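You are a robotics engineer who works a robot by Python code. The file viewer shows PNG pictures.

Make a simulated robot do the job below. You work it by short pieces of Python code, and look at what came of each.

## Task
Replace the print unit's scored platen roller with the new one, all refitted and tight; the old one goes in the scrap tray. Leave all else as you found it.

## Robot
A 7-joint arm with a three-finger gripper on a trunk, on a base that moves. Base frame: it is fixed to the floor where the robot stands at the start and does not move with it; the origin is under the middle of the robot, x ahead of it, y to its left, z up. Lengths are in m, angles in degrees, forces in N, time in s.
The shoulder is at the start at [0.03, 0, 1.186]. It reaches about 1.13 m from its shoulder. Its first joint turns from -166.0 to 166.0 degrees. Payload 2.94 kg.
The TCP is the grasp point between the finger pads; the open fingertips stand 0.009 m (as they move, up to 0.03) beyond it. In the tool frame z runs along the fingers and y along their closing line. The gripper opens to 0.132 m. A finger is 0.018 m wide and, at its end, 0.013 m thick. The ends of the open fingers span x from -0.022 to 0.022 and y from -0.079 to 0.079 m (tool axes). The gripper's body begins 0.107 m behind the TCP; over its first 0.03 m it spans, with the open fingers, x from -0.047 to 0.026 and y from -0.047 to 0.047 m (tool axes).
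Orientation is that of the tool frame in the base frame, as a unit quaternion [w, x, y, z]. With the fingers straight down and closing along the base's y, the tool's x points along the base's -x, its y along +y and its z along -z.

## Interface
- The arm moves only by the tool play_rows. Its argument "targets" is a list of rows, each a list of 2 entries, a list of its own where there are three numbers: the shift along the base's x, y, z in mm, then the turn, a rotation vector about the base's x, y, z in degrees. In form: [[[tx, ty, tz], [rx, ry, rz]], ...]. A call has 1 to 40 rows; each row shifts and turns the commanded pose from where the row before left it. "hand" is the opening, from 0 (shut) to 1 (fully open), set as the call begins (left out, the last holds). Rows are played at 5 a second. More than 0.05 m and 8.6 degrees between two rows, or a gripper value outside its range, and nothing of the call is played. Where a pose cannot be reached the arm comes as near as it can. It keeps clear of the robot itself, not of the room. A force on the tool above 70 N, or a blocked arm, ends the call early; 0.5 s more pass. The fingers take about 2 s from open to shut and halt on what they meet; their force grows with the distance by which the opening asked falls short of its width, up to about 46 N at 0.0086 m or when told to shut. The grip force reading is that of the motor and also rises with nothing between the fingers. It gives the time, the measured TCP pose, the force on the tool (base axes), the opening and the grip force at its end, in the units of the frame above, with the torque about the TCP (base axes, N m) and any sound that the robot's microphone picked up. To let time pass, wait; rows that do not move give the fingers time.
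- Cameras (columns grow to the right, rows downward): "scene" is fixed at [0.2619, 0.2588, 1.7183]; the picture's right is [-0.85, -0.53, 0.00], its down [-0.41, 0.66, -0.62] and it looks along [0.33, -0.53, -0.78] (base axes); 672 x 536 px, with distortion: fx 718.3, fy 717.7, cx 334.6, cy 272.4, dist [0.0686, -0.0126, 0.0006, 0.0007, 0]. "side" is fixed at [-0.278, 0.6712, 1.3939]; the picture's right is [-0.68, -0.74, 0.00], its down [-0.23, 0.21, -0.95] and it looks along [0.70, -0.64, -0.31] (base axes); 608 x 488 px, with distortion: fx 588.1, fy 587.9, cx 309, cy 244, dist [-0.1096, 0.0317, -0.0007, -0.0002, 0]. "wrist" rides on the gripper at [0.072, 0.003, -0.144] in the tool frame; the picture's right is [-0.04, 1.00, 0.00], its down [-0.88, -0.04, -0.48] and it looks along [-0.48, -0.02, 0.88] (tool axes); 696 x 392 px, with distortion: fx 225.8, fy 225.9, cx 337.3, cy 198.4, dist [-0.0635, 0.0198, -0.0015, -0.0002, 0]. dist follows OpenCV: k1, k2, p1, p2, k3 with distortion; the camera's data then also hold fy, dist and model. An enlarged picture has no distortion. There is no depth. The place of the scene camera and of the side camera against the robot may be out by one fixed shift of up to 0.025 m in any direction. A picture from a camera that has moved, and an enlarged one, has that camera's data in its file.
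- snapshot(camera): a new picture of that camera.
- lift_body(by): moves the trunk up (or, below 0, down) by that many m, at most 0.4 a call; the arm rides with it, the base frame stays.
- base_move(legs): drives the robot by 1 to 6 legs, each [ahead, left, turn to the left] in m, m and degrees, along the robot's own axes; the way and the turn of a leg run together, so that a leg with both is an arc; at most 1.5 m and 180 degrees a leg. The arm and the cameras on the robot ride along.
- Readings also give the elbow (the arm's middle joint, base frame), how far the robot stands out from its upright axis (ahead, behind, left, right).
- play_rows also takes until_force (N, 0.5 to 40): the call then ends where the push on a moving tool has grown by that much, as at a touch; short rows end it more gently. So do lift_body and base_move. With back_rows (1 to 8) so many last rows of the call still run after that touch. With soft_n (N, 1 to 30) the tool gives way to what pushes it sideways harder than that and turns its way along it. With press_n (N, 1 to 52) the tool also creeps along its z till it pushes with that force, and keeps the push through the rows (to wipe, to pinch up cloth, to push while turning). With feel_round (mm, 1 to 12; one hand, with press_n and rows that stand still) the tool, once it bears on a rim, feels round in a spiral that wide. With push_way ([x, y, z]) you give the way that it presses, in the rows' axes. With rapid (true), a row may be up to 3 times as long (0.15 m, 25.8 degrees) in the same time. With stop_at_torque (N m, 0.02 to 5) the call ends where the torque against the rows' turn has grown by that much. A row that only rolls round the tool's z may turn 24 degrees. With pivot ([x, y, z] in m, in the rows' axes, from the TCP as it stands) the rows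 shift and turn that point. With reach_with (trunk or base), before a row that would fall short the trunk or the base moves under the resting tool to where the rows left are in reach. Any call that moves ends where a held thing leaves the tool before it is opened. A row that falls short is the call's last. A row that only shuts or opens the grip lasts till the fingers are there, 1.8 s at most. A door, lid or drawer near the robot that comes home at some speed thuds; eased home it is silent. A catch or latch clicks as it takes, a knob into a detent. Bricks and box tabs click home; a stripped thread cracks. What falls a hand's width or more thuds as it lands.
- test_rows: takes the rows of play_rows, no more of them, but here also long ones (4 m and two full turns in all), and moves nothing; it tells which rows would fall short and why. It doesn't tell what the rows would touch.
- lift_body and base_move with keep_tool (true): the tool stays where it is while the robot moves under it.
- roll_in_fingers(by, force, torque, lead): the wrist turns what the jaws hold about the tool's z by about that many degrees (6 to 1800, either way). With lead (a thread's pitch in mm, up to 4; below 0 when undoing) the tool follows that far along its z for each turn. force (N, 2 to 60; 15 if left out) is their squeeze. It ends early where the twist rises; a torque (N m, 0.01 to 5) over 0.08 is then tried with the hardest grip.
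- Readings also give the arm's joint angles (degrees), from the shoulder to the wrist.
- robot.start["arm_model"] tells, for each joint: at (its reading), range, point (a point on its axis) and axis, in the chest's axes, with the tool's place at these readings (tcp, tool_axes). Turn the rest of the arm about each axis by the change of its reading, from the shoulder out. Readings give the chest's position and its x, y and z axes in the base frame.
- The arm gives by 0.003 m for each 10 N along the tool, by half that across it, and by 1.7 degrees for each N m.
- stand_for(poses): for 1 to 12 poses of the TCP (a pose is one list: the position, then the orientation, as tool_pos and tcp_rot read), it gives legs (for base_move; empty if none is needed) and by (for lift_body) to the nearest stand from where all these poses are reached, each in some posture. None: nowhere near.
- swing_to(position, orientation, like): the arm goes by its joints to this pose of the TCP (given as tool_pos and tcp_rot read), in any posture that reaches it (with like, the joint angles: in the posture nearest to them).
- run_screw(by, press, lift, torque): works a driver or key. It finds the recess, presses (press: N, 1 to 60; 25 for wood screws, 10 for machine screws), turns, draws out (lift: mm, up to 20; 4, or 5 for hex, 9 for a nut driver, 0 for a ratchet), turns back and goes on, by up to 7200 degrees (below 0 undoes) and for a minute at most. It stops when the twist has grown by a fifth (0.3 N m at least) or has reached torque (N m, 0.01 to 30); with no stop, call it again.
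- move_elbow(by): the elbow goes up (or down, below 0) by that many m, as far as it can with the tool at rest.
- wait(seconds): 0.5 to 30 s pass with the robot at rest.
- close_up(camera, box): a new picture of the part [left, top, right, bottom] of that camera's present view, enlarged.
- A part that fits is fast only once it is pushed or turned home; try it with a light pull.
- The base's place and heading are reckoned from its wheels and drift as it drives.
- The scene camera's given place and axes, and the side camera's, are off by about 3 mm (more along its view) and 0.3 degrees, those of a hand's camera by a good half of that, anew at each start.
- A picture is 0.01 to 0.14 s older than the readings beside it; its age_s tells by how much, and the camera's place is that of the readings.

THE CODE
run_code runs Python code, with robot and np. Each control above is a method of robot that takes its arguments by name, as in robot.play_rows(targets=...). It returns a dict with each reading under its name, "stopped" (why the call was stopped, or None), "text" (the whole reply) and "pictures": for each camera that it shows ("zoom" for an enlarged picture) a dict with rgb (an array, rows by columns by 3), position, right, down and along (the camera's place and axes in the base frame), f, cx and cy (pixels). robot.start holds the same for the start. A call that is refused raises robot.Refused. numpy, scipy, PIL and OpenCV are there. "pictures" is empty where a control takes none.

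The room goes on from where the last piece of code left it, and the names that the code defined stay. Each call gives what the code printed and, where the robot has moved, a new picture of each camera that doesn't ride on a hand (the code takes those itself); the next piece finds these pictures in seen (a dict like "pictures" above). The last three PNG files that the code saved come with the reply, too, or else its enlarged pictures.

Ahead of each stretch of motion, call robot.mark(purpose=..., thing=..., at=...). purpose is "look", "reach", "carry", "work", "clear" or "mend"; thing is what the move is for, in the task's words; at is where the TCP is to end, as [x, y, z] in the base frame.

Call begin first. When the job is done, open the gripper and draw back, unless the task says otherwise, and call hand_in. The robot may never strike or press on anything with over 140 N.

Request:
begin()

```text
The code runs in /workdir/runs/start0.
clock: 0.0
tool_pos: [0.1782, -0.4658, 1.0463]
tcp_rot: [0.0, -0.001, 1.0, 0.001]
ft_force: [-0.5, -0.6, -0.6]
ft_torque: [0.0, -0.03, -0.01]
finger_gap: 0.1321
grasp_force: 0.0
joint angles: [72.3, 5.0, 24.9, 105.7, 0.0, 44.3, -72.3]
elbow: [0.0817, -0.1574, 1.5845]
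trunk travel left (down, up): [-0.25, 0.29]
robot x, y, heading: [-0.0015, -0.0002, -0.0]
stands out: [0.27, 0.27, 0.27, 0.554]
chest position: [0.0012, -0.0028, 1.1855]
chest axes: [[1.0, 0.0, -0.0015], [0.0, 1.0, 0.0023], [0.0015, -0.0023, 1.0]]
at 0 s; pictures: scene, side
```

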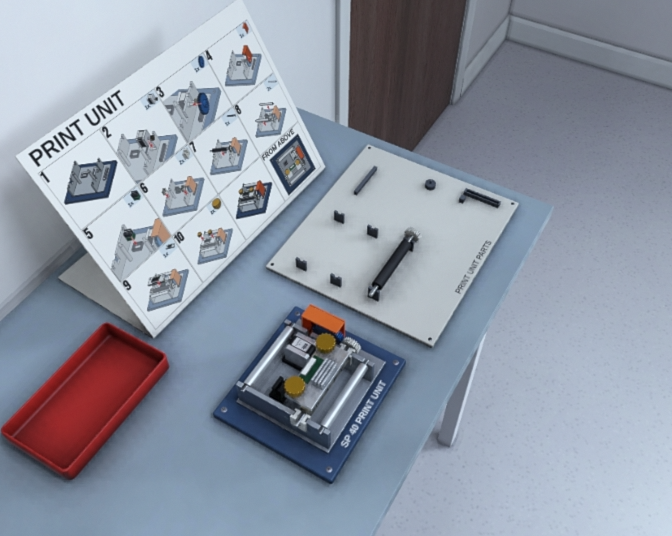

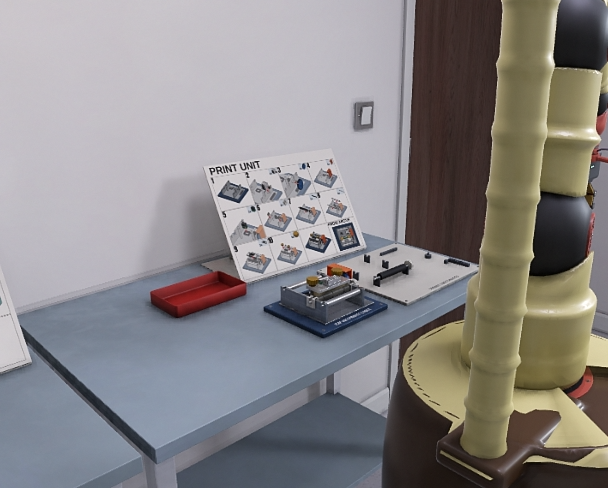

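```python
import cv2, json
from PIL import Image
print(robot.start.keys())
print(robot.start['arm_model'])
for k,v in robot.start['pictures'].items(): print(k,{a:b for a,b in v.items() if a!='rgb'})
def cu(cam,box,name):
    r=robot.close_up(camera=cam,box=box)
    p=r['pictures']['zoom']
    Image.fromarray(p['rgb']).save(name+'.png')
    print(name,p['rgb'].shape,{a:b for a,b in p.items() if a!='rgb'})
    return p
z1=cu('scene',[205,290,415,490],'unit')
z2=cu('scene',[260,135,530,350],'parts')
z3=cu('scene',[10,0,340,340],'sheet')
```

```text
dict_keys(['stopped', 'text', 'clock', 'tool_pos', 'tcp_rot', 'ft_force', 'ft_torque', 'finger_gap', 'grasp_force', 'joint angles', 'elbow', 'trunk travel left (down, up)', 'robot x, y, heading', 'stands out', 'chest position', 'chest axes', 'pictures', 'arm_model'])
{'at': [72.34, 4.99, 24.88, 105.72, 0.01, 44.33, -72.35], 'range': [[-164.0, 164.0], [-84.0, 118.0], [-26.0, 95.0], [2.0, 147.0], [-164.0, 164.0], [-115.0, 115.0], [-172.0, 172.0]], 'point': [[0.0284, 0.0023, -0.1769], [0.0282, 0.0027, 0.0011], [0.0337, -0.0153, 0.2239], [0.0782, -0.1553, 0.3975], [0.1153, -0.2719, 0.3325], [0.1752, -0.4595, 0.1325], [0.1753, -0.4597, 0.0625]], 'axis': [[0.0015, -0.0023, -1.0], [0.9529, 0.3033, 0.0008], [0.9529, 0.3033, 0.0008], [0.9529, 0.3033, 0.0008], [0.2134, -0.6684, -0.7125], [0.9529, 0.3032, 0.0009], [0.002, -0.0036, -1.0]], 'slides': [False, False, False, False, False, False, False], 'tcp': [0.1758, -0.4605, -0.1354], 'tool_axes': [[-1.0, 0.0, -0.002], [0.0, 1.0, -0.0036], [0.002, -0.0036, -1.0]]}
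scene {'position': array([0.2619, 0.2588, 1.7183]), 'right': array([-0.8488, -0.5287,  0.    ]), 'down': array([-0.4136,  0.664 , -0.623 ]), 'along': array([ 0.3294, -0.5288, -0.7822]), 'f': 718.3, 'cx': 334.6, 'cy': 272.4, 'fy': 717.7, 'dist': array([ 0.0686, -0.0126,  0.0006,  0.0007,  0.    ]), 'model': 'radial', 'age_s': 0.095}
wrist {'position': array([ 0.1072, -0.4631,  1.1896]), 'right': array([0.0436, 0.9991, 0.0012]), 'down': array([ 0.8788, -0.0389,  0.4756]), 'along': array([ 0.4752, -0.0197, -0.8796]), 'f': 225.8, 'cx': 337.3, 'cy': 198.4, 'fy': 225.9, 'dist': array([-0.0635,  0.0198, -0.0015, -0.0002,  0.    ]), 'model': 'radial', 'age_s': 0.068}
side {'position': array([-0.278 ,  0.6712,  1.3939]), 'right': array([-0.6775, -0.7355,  0.    ]), 'down': array([-0.2296,  0.2115, -0.95  ]), 'along': array([ 0.6988, -0.6436, -0.3122]), 'f': 588.1, 'cx': 309.0, 'cy': 244.0, 'fy': 587.9, 'dist': array([-0.1096,  0.0317, -0.0007, -0.0002,  0.    ]), 'model': 'radial', 'age_s': 0.086}
unit (538, 672, 3) {'position': array([0.2619, 0.2588, 1.7183]), 'right': array([-0.8488, -0.5287,  0.    ]), 'down': array([-0.4136,  0.664 , -0.623 ]), 'along': array([ 0.3294, -0.5288, -0.7822]), 'f': 1943.0, 'cx': 402.2, 'cy': -47.6, 'age_s': 0.095}
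parts (538, 672, 3) {'position': array([0.2619, 0.2588, 1.7183]), 'right': array([-0.8488, -0.5287,  0.    ]), 'down': array([-0.4136,  0.664 , -0.623 ]), 'along': array([ 0.3294, -0.5288, -0.7822]), 'f': 1795.6, 'cx': 186.2, 'cy': 343.3, 'age_s': 0.095}
sheet (538, 672, 3) {'position': array([0.2619, 0.2588, 1.7183]), 'right': array([-0.8488, -0.5287,  0.    ]), 'down': array([-0.4136,  0.664 , -0.623 ]), 'along': array([ 0.3294, -0.5288, -0.7822]), 'f': 1143.3, 'cx': 540.9, 'cy': 430.0, 'age_s': 0.095}
at 0 s; pictures: unit.png, parts.png, sheet.png
```

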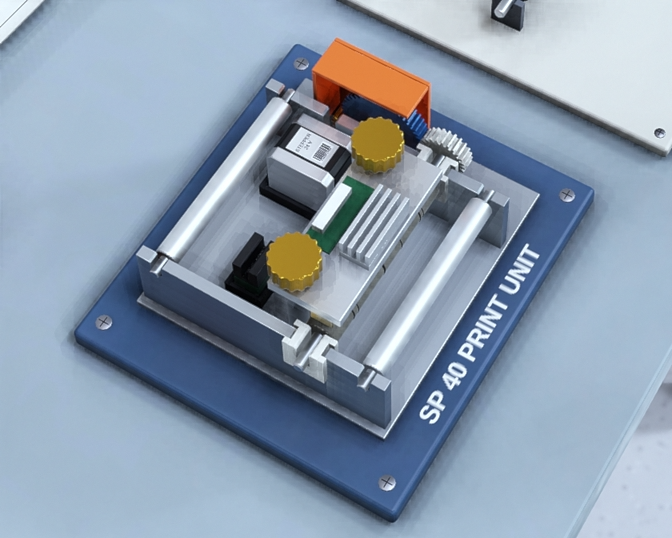

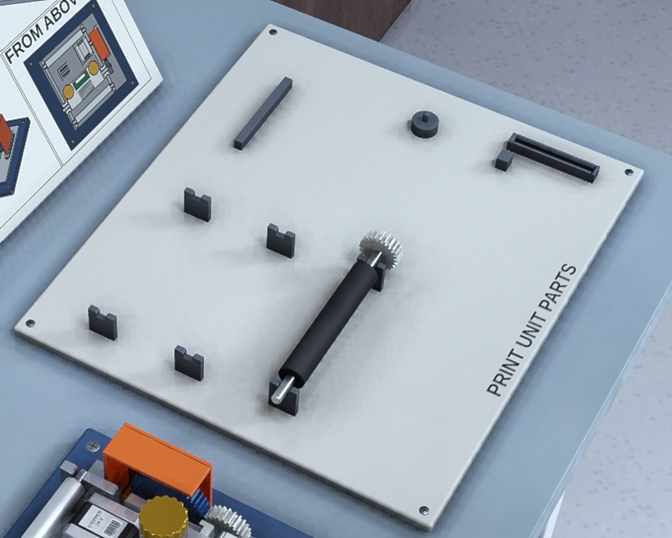

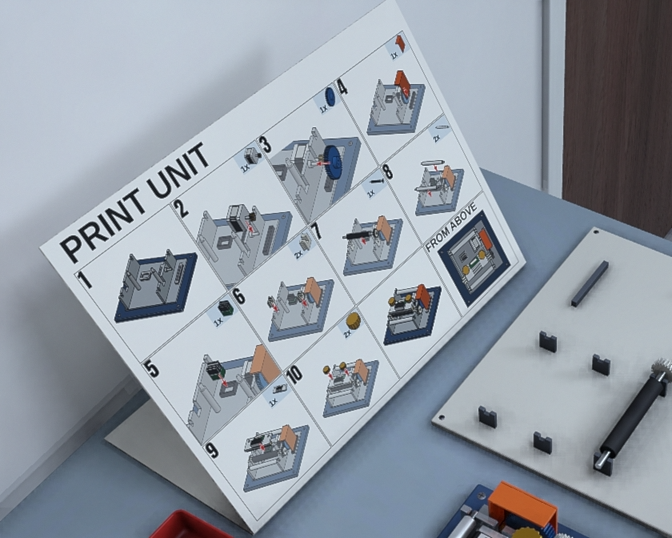

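```python
def cu(cam,box,name,scale=1,pr=False):
    r=robot.close_up(camera=cam,box=box)
    p=r['pictures']['zoom']
    im=Image.fromarray(p['rgb'])
    if scale!=1: im=im.resize((int(im.width*scale),int(im.height*scale)),Image.LANCZOS)
    im.save(name+'.png')
    if pr: print(name,p['rgb'].shape,{a:b for a,b in p.items() if a!='rgb'})
    return p
z1=cu('scene',[150,155,262,245],'s1',1.6)
z2=cu('scene',[135,215,247,325],'s2',1.6)
z3=cu('scene',[215,70,327,215],'s3',1.6)
```

```text
at 0 s; pictures: s1.png, s2.png, s3.png
```

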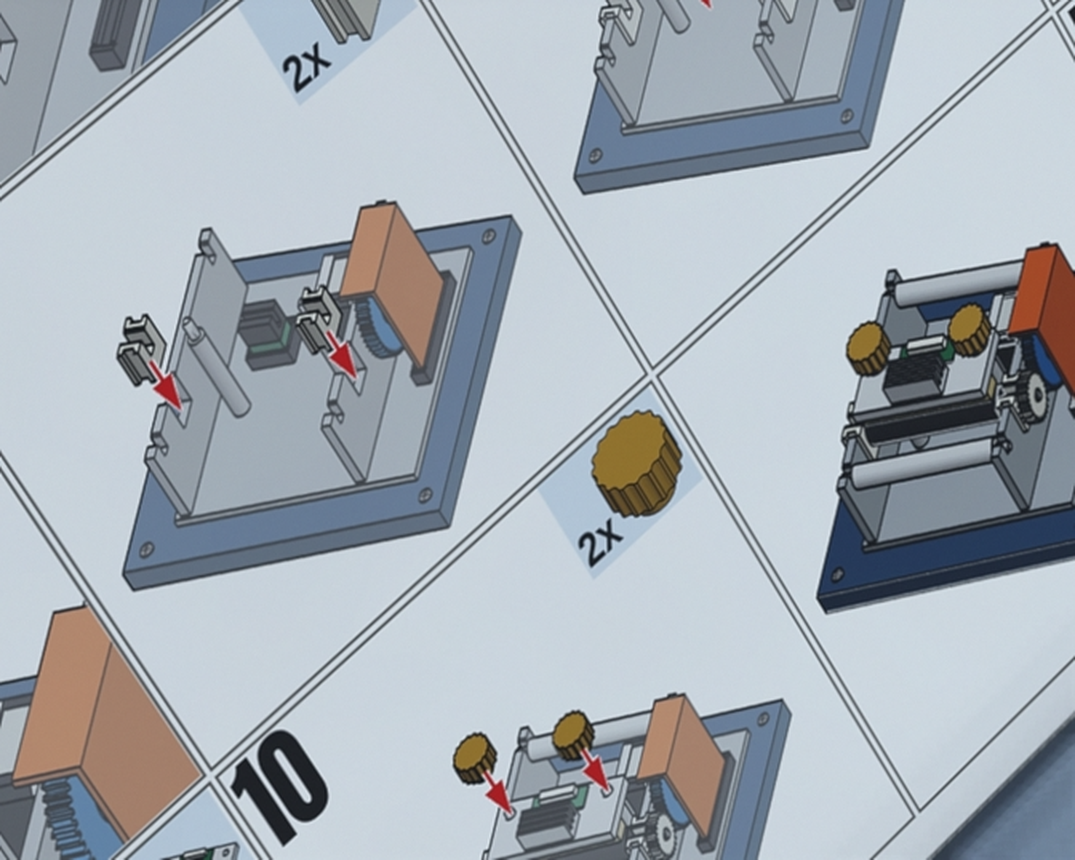

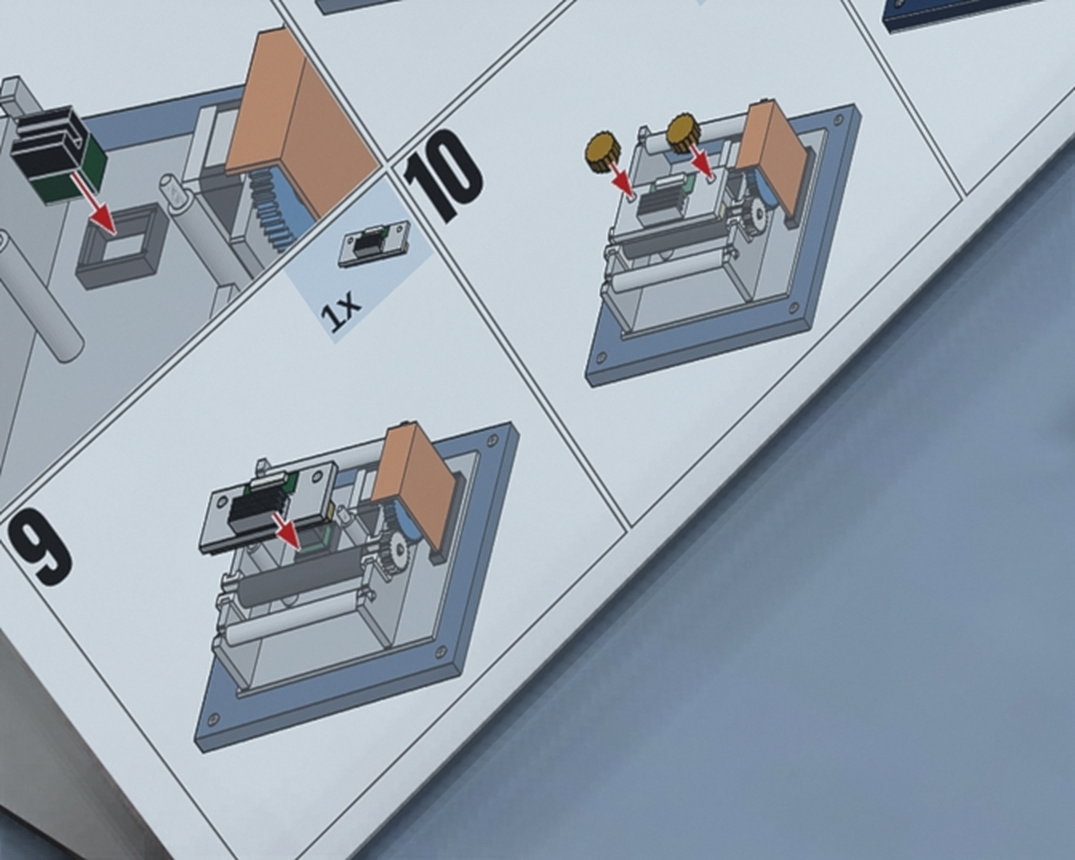

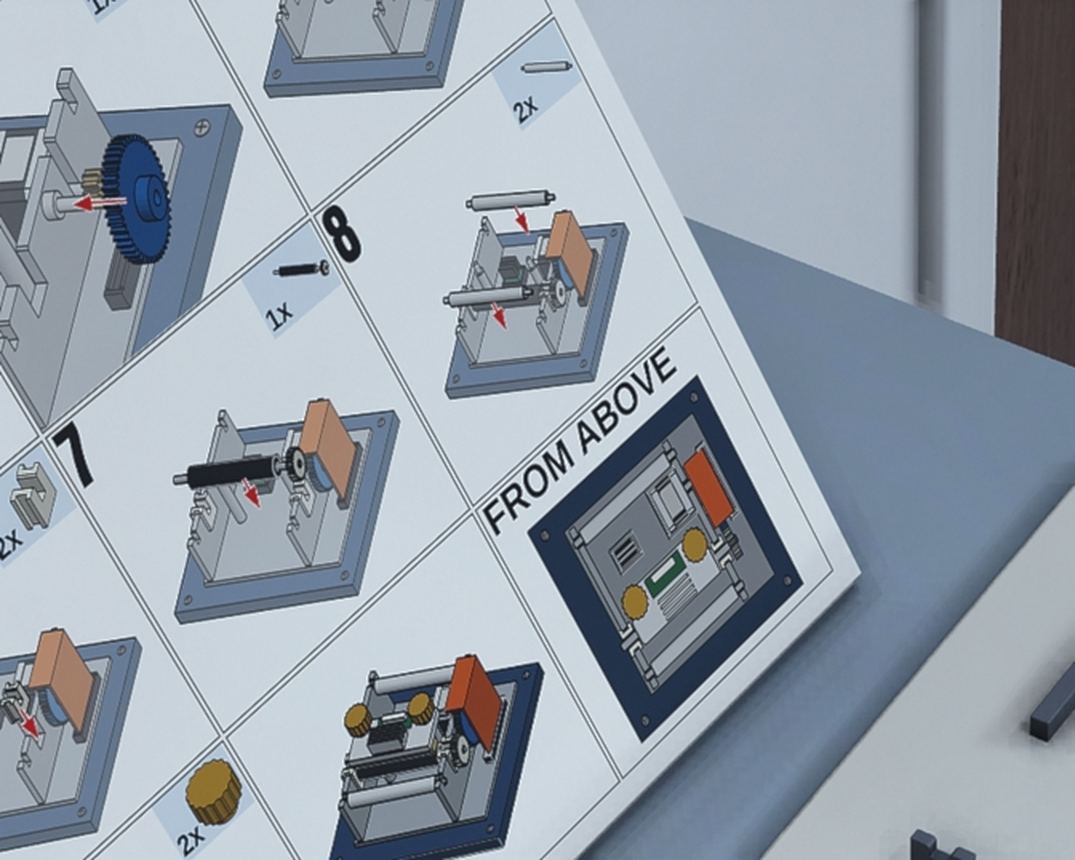

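```python
z1=cu('side',[215,200,315,280],'s1',1.8)
z2=cu('side',[275,180,375,260],'s2',1.8)
z3=cu('side',[270,250,380,335],'s3',1.8)
```

```text
at 0 s; pictures: s1.png, s2.png, s3.png
```

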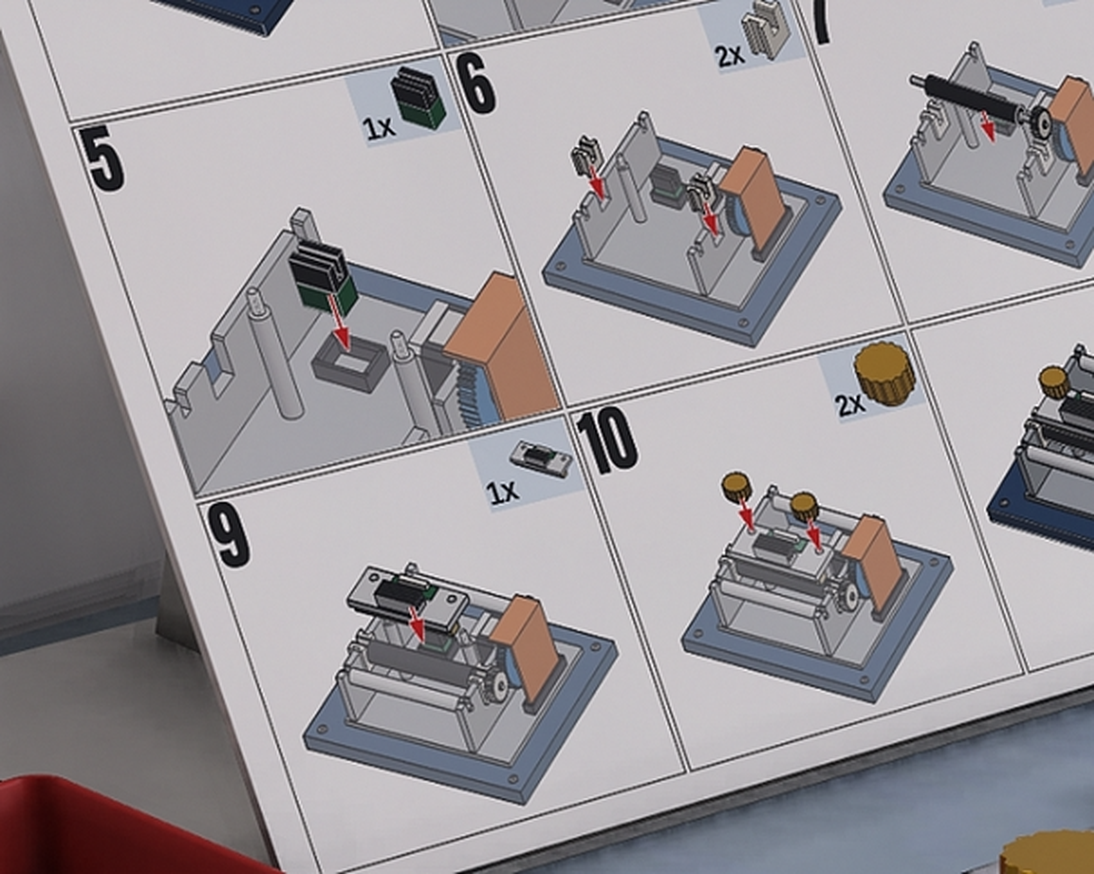

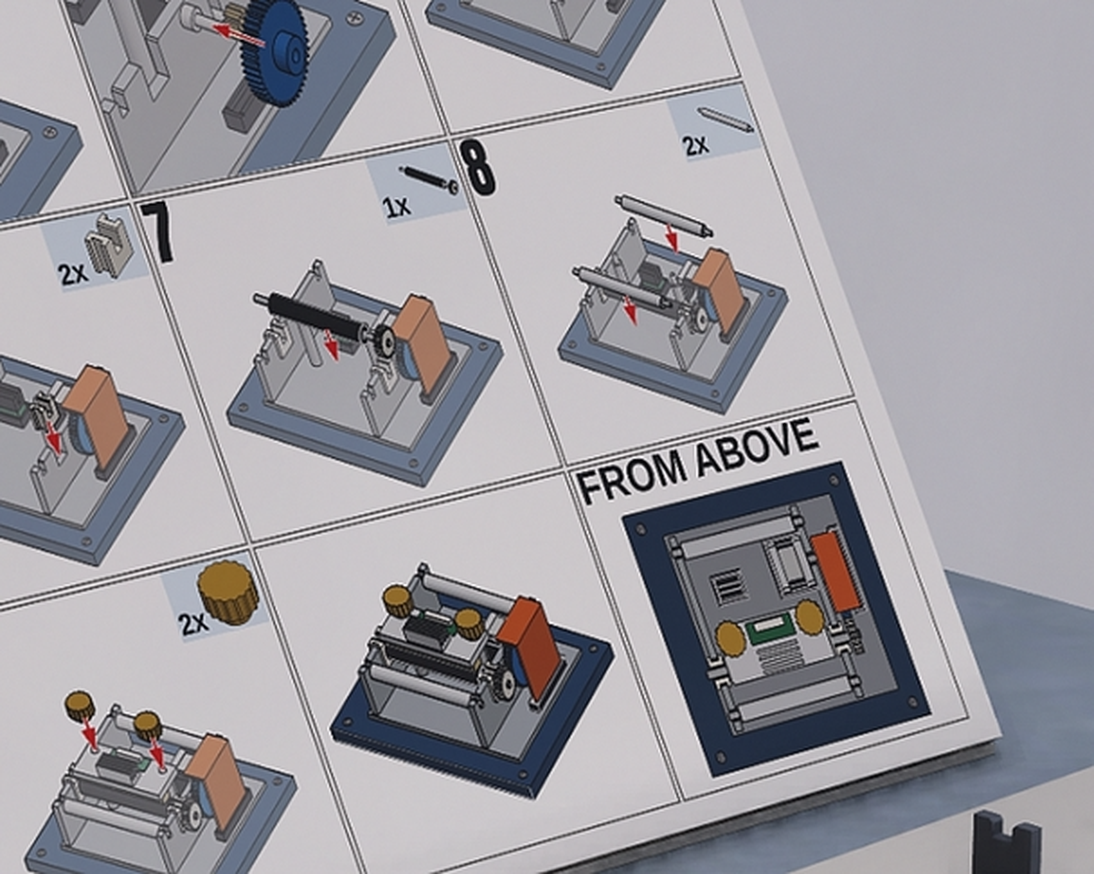

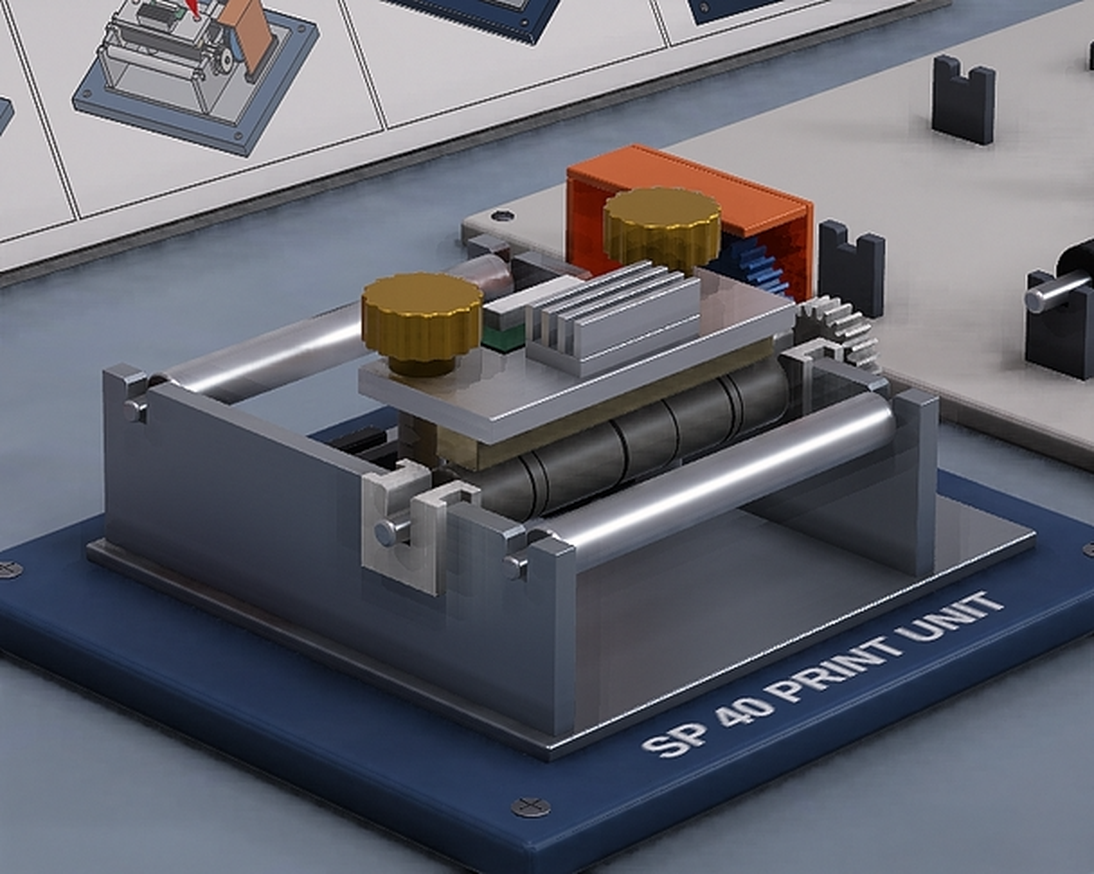

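```python
Z={}
Z['u_sc']=cu('scene',[255,320,367,410],'s1',1.8,True)
Z['u_sc2']=cu('scene',[250,370,362,460],'s2',1.8,True)
Z['p_sd']=cu('side',[345,235,485,310],'s3',1.8,True)
```

```text
s1 (538, 672, 3) {'position': array([0.2619, 0.2588, 1.7183]), 'right': array([-0.8488, -0.5287,  0.    ]), 'down': array([-0.4136,  0.664 , -0.623 ]), 'along': array([ 0.3294, -0.5288, -0.7822]), 'f': 4303.0, 'cx': 477.2, 'cy': -285.1, 'age_s': 0.095}
s2 (538, 672, 3) {'position': array([0.2619, 0.2588, 1.7183]), 'right': array([-0.8488, -0.5287,  0.    ]), 'down': array([-0.4136,  0.664 , -0.623 ]), 'along': array([ 0.3294, -0.5288, -0.7822]), 'f': 4319.4, 'cx': 507.4, 'cy': -585.8, 'age_s': 0.095}
s3 (486, 608, 3) {'position': array([-0.278 ,  0.6712,  1.3939]), 'right': array([-0.6775, -0.7355,  0.    ]), 'down': array([-0.2296,  0.2115, -0.95  ]), 'along': array([ 0.6988, -0.6436, -0.3122]), 'f': 2516.6, 'cx': -154.1, 'cy': 119.4, 'age_s': 0.086}
at 0 s; pictures: s1.png, s2.png, s3.png
```

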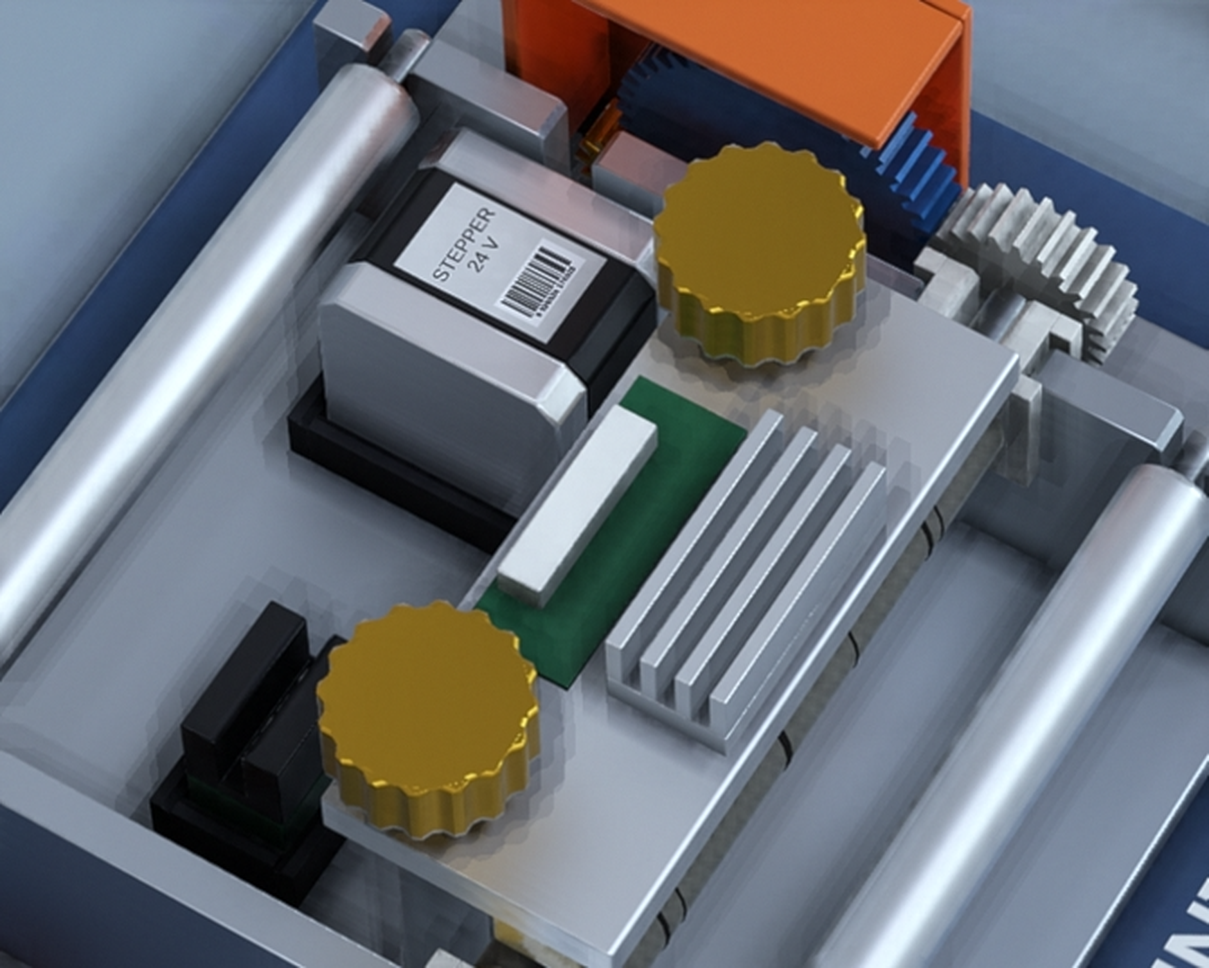

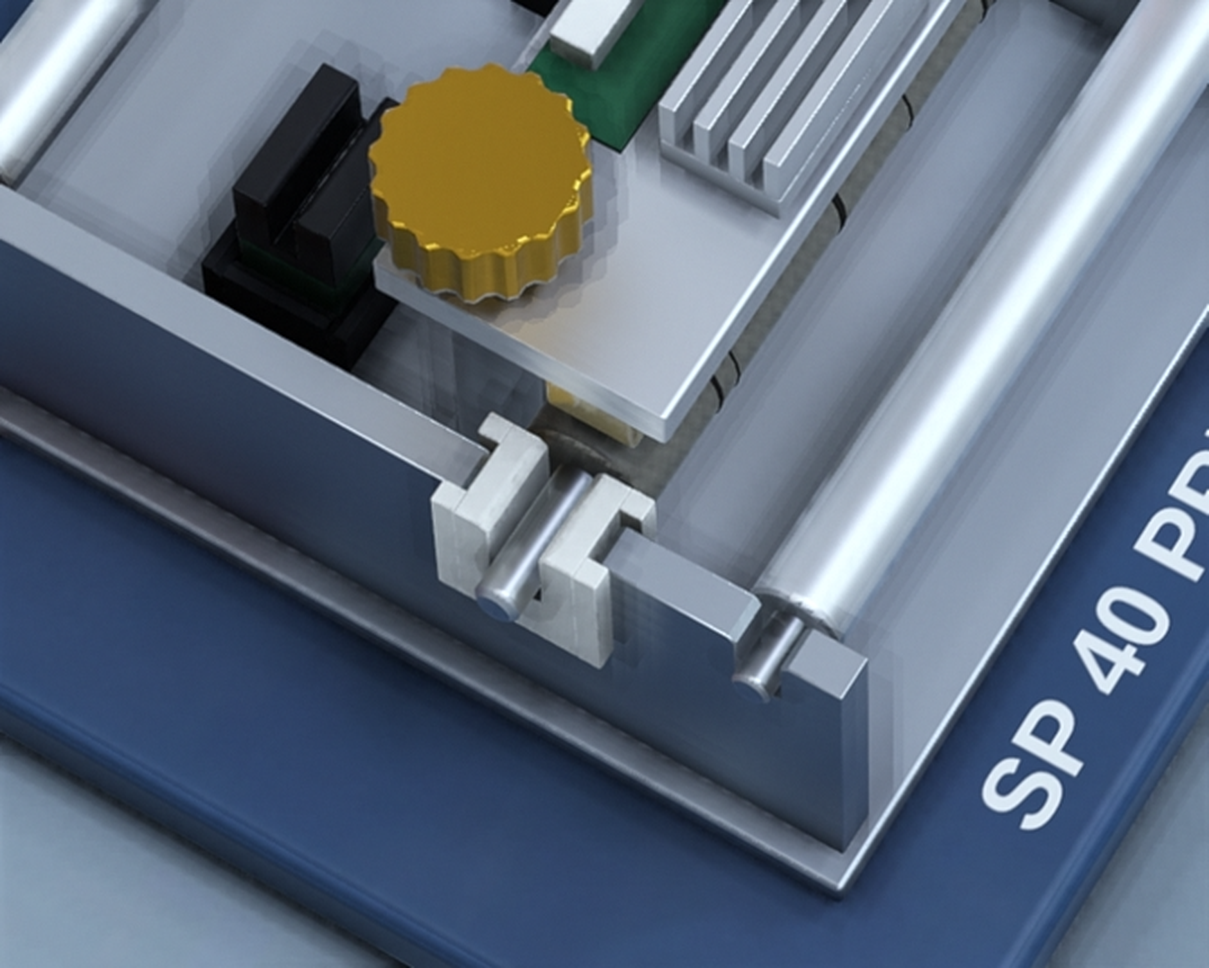

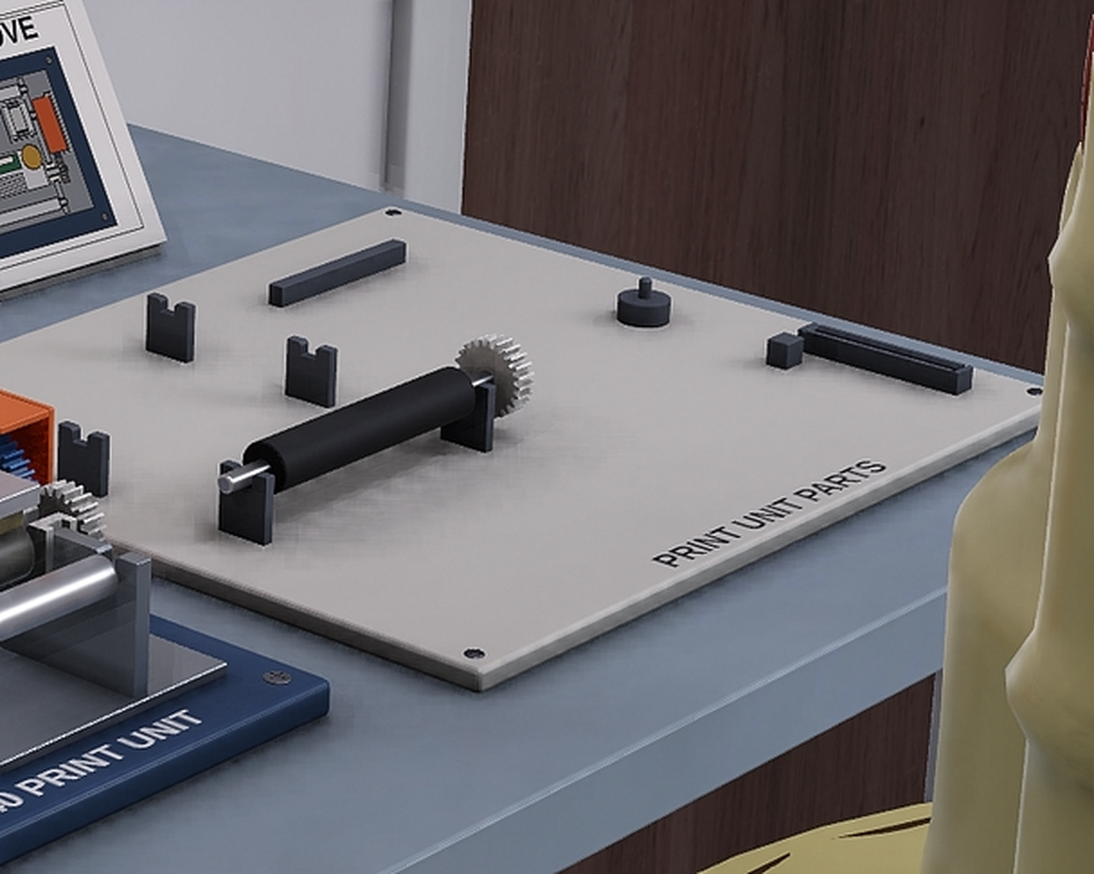

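```python
V={}
def store(name,p,scale=1,save=True):
    q=dict(p); q['s']=scale; V[name]=q
    im=Image.fromarray(p['rgb'])
    if scale!=1: im=im.resize((int(round(im.width*scale)),int(round(im.height*scale))),Image.LANCZOS)
    q['sx']=im.width/p['rgb'].shape[1]; q['sy']=im.height/p['rgb'].shape[0]
    if save: im.save(name+'.png')
    return q
def zoom(cam,box,name,scale=1.8,save=True):
    return store(name,robot.close_up(camera=cam,box=[int(round(b)) for b in box])['pictures']['zoom'],scale,save)
def KD(p):
    K=np.array([[p['f'],0,p['cx']],[0,p.get('fy',p['f']),p['cy']],[0,0,1.]])
    return K,np.array(p.get('dist',np.zeros(5)),float)
def Rc(p):
    R=np.array([p['right'],p['down'],p['along']],float)
    U,_,Wt=np.linalg.svd(R); return U@Wt
def ray(name,u,v):
    p=V[name] if isinstance(name,str) else name
    u=(u+.5)/p.get('sx',1)-.5; v=(v+.5)/p.get('sy',1)-.5
    K,D=KD(p)
    n=cv2.undistortPointsIter(np.array([[[u,v]]],float),K,D,None,None,(3,50,1e-10))[0,0]
    d=Rc(p).T@np.array([n[0],n[1],1]); return np.array(p['position'],float),d/np.linalg.norm(d)
def proj(name,P):
    p=V[name] if isinstance(name,str) else name
    P=np.atleast_2d(np.array(P,float)); K,D=KD(p)
    c=(P-p['position'])@Rc(p).T
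    uv=cv2.projectPoints(c,np.zeros(3),np.zeros(3),K,D)[0][:,0]
    uv=(uv+.5)*[p.get('sx',1),p.get('sy',1)]-.5
    return uv if len(uv)>1 else uv[0]
def tri(*obs):
    A=np.zeros((3,3));b=np.zeros(3);rs=[ray(*o) for o in obs]
    for o,d in rs:
        M=np.eye(3)-np.outer(d,d);A+=M;b+=M@o
    P=np.linalg.solve(A,b)
    e=[np.linalg.norm(np.cross(P-o,d)) for o,d in rs]
    return P,np.round(np.array(e)*1000,2)
def onz(name,u,v,z):
    o,d=ray(name,u,v); return o+d*(z-o[2])/d[2]
np.set_printoptions(precision=4,suppress=True,linewidth=150)
store('u_sc',Z['u_sc'],1.8,False);store('u_sc2',Z['u_sc2'],1.8,False);store('p_sd',Z['p_sd'],1.8,False)
zoom('side',[270,250,380,335],'u_sd',1.8,False)
zoom('scene',[205,290,415,490],'unit',1,False)
zoom('scene',[260,135,530,350],'parts',1,False)
for n,o in {
 'nutL':[('u_sc',427,695),('u_sd',422,293)],
 'nutR':[('u_sc',759,228),('u_sd',662,207)],
 'head corner FL top':[('u_sc2',664,421),('u_sd',490,420)],
 'head corner FR top':[('u_sc',1017,353),('u_sd',794,303)],
 'head corner BL top':[('u_sc2',376,263),('u_sd',359,369)],
 'platen end L':[('u_sc2',496,605),('u_sd',384,533)],
 'guide end L':[('u_sc2',751,686),('u_sd',511,568)],
 'screw FL':[('unit',387,482),('u_sd',530,805)],
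 'screw BL':[('unit',103,322),('u_sd',5,569)],
 'screw FR':[('unit',567,195),('p_sd',277,677)],
 'chassis corner':[('u_sc2',839,890),('u_sd',550,747)],
 'board FL':[('parts',424,510),('p_sd',474,653)],
 'board FR':[('parts',629,172),('p_sd',1035,391)],
 'board BR':[('parts',273,32),('p_sd',393,212)],
 'board BL':[('parts',30,323),('u_sd',503,216)],
 'new end':[('parts',276,401),('p_sd',224,485)],
 'pin':[('parts',425,114),('p_sd',645,279)],
 'heatsink FL top':[('u_sc',724,702),('u_sd',581,324)],
 'heatsink FR top':[('u_sc',884,467),('u_sd',698,280)],
 'heatsink BL top':[('u_sc',608,644),('u_sd',526,308)],
 'cover FL top':[('u_sc',880,142),('u_sd',744,230)],
}.items(): print(n,*tri(*o))
```

```text
nutL [ 0.5319 -0.0838  0.9575] [0.33 0.33]
nutR [ 0.5338 -0.1556  0.9573] [0.03 0.03]
head corner FL top [ 0.5017 -0.0743  0.9415] [0.35 0.35]
head corner FR top [ 0.5044 -0.1656  0.9414] [0.06 0.06]
head corner BL top [ 0.5401 -0.0739  0.941 ] [0.34 0.34]
platen end L [ 0.5119 -0.0547  0.9195] [0.5 0.5]
guide end L [ 0.4822 -0.0615  0.9196] [0.51 0.51]
screw FL [ 0.4575 -0.0431  0.8831] [0.53 0.53]
screw BL [ 0.6156 -0.04    0.8818] [0.78 0.78]
screw FR [ 0.4616 -0.2176  0.8834] [0.01 0.01]
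chassis corner [ 0.4691 -0.0593  0.886 ] [0.92 0.92]
board FL [ 0.4402 -0.2774  0.8797] [0.06 0.06]
board FR [ 0.4473 -0.5772  0.881 ] [0.94 0.94]
board BR [ 0.7104 -0.5729  0.8797] [1.12 1.12]
board BL [ 0.7043 -0.2728  0.8777] [0.08 0.08]
new end [ 0.5418 -0.2865  0.8984] [0.38 0.38]
pin [ 0.578  -0.5429  0.8941] [0.45 0.45]
heatsink FL top [ 0.5044 -0.1024  0.9537] [0.32 0.32]
heatsink FR top [ 0.5056 -0.1377  0.9536] [0.05 0.05]
heatsink BL top [ 0.52   -0.102   0.9528] [0.17 0.17]
cover FL top [ 0.5321 -0.1793  0.9465] [0.14 0.14]
at 0 s; pictures: 014_zoom.png, 015_zoom.png, 016_zoom.png
```

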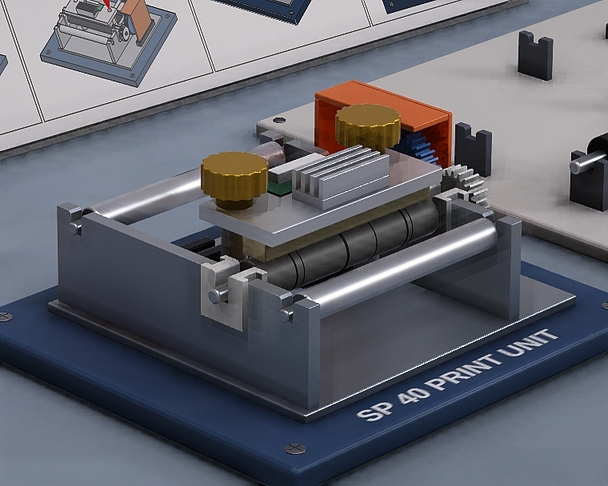

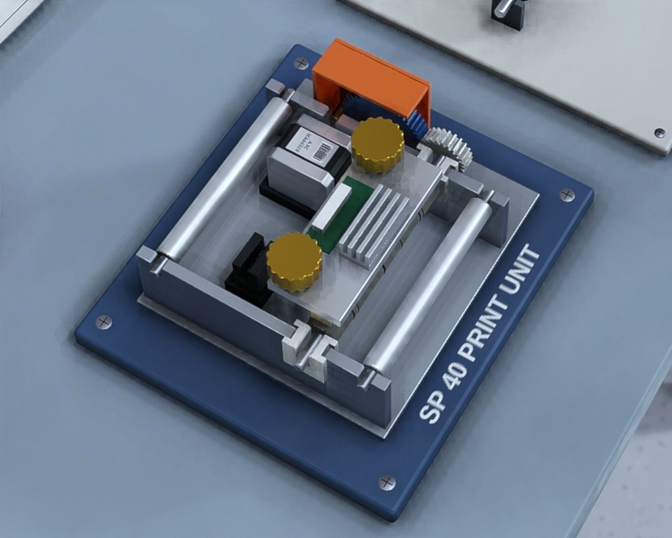

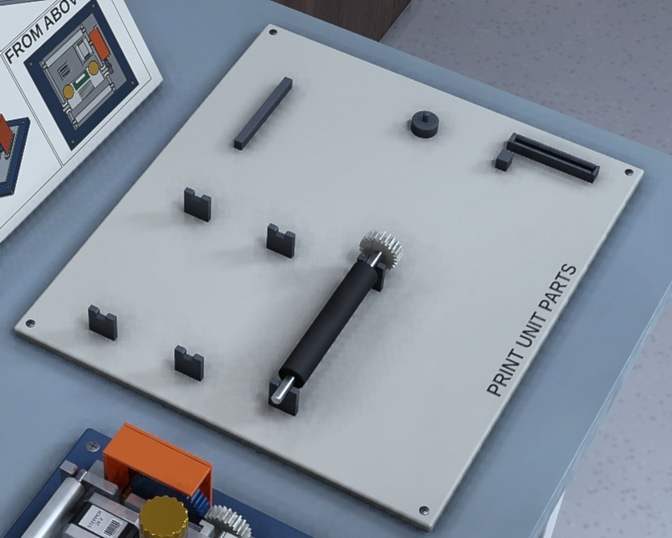

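```python
store('w0',robot.snapshot(camera='wrist')['pictures']['wrist'],1.8)
zoom('scene',[345,150,457,240],'pa')
zoom('scene',[335,215,447,305],'pb');
```

```text
at 0 s; pictures: w0.png, pa.png, pb.png
```

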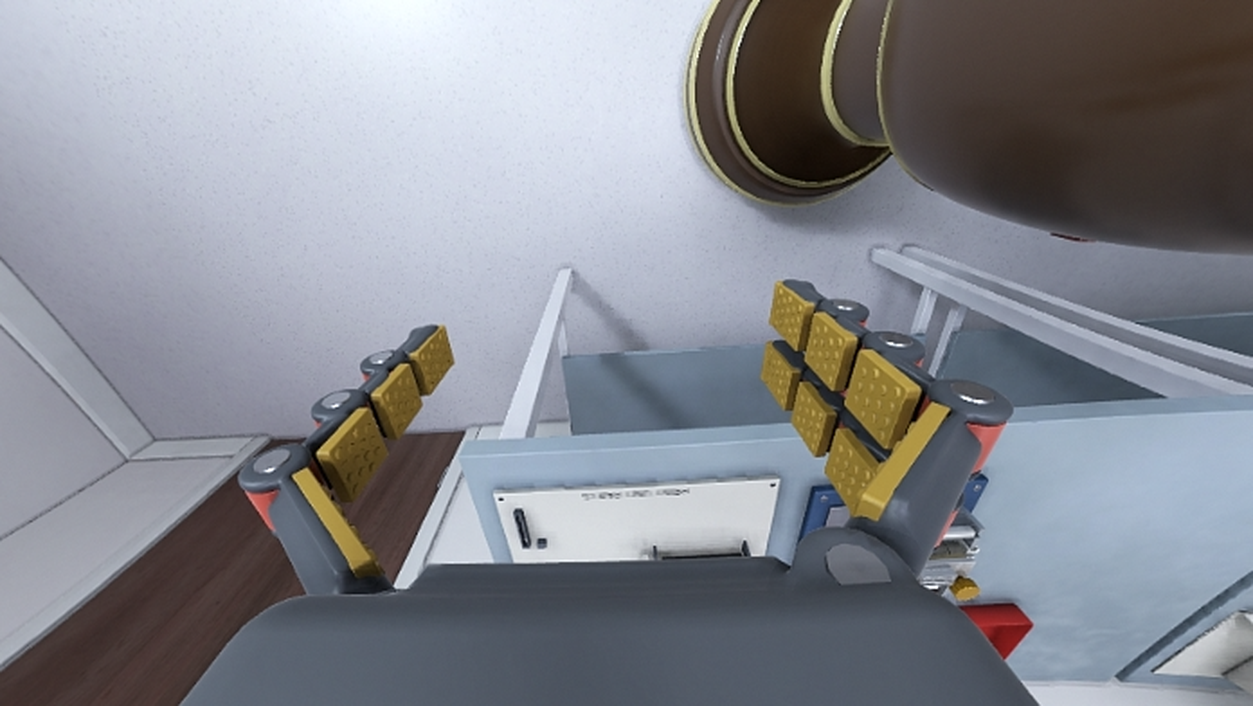

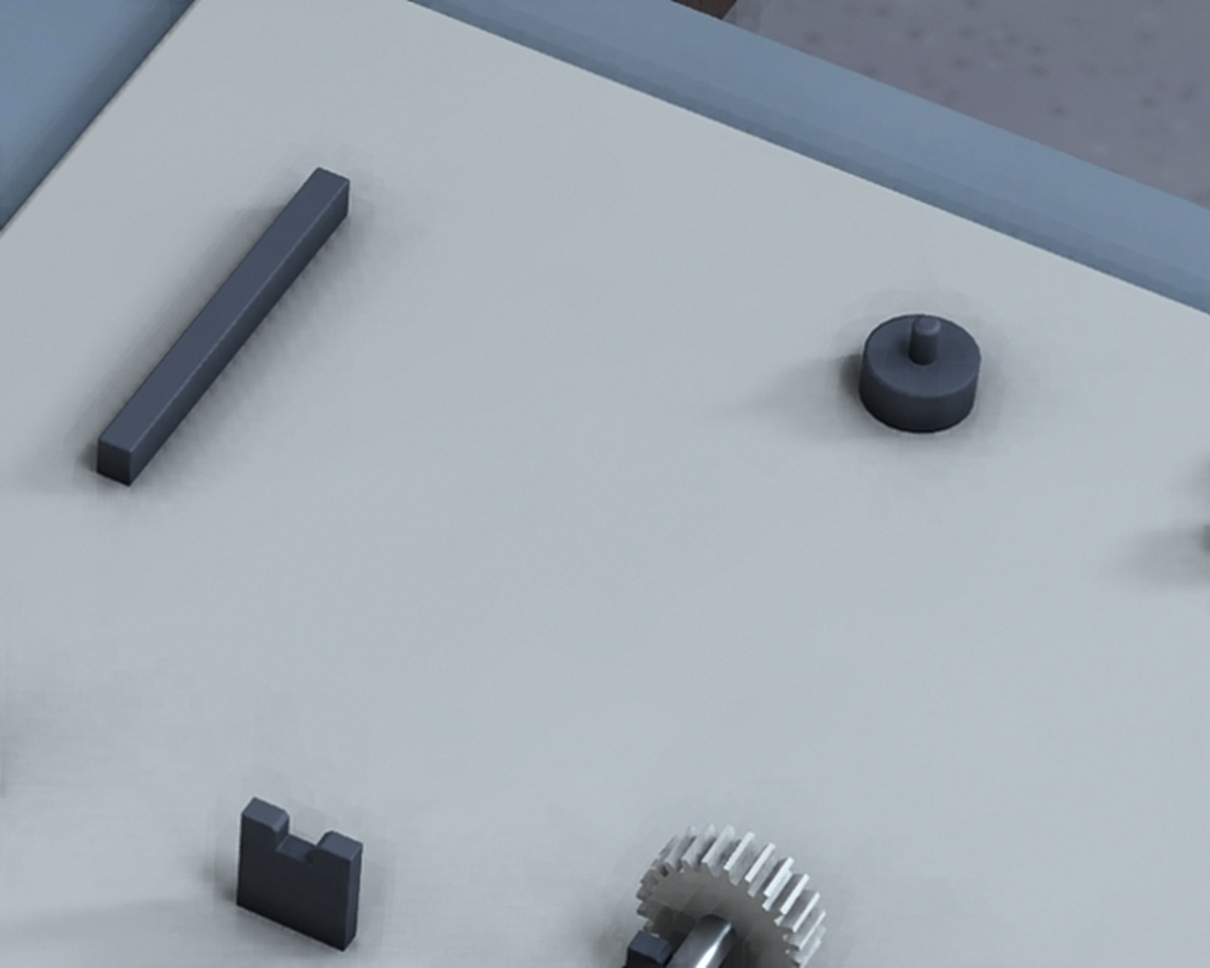

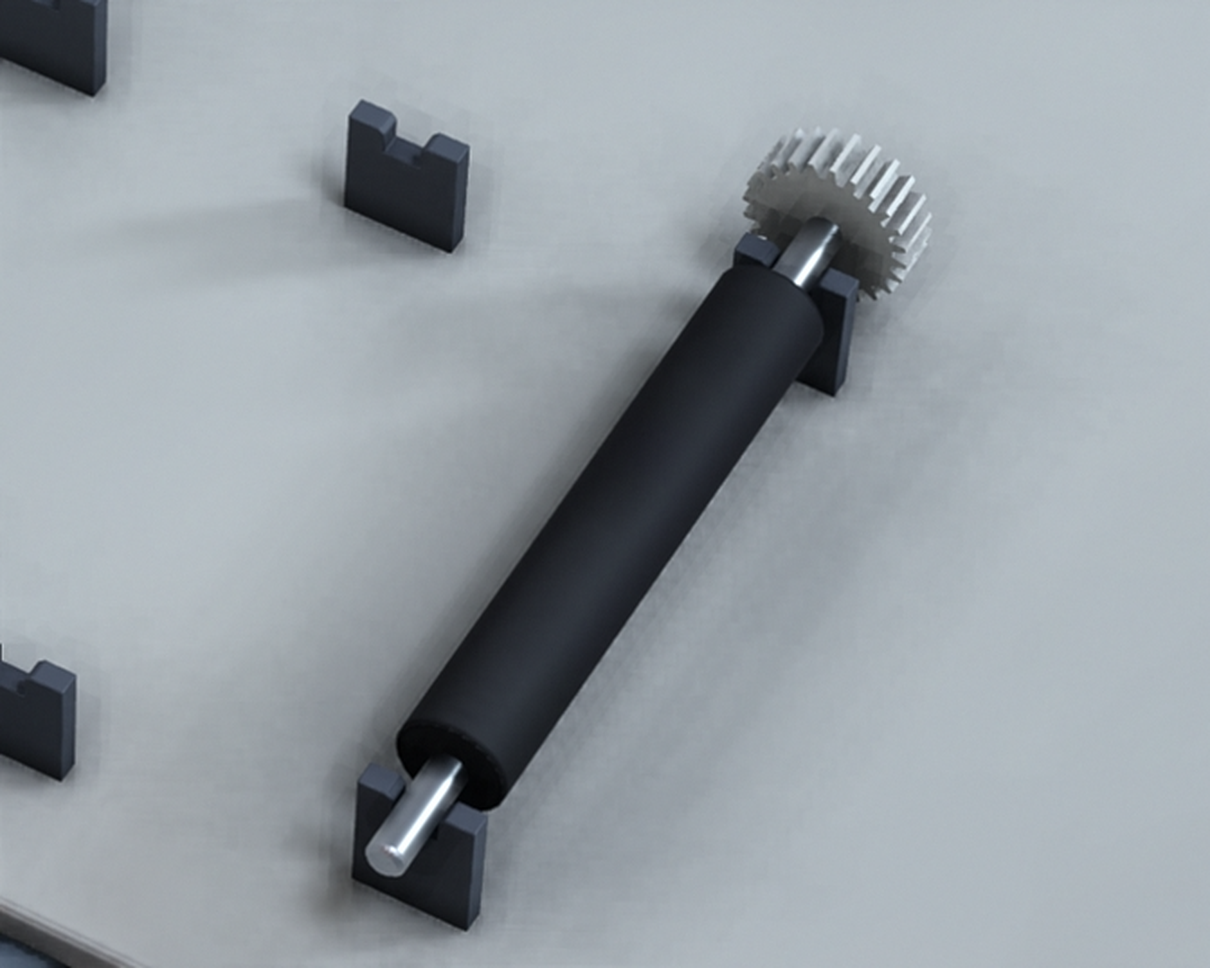

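```python
zoom('wrist',[400,140,516,225],'f1')
zoom('wrist',[170,160,286,245],'f2')
zoom('side',[295,255,365,311],'u_sd2',2);
print(V['u_sd2']['f'],V['f1']['f'])
```

```text
5091.7 999.4
at 0 s; pictures: f1.png, f2.png, u_sd2.png
```

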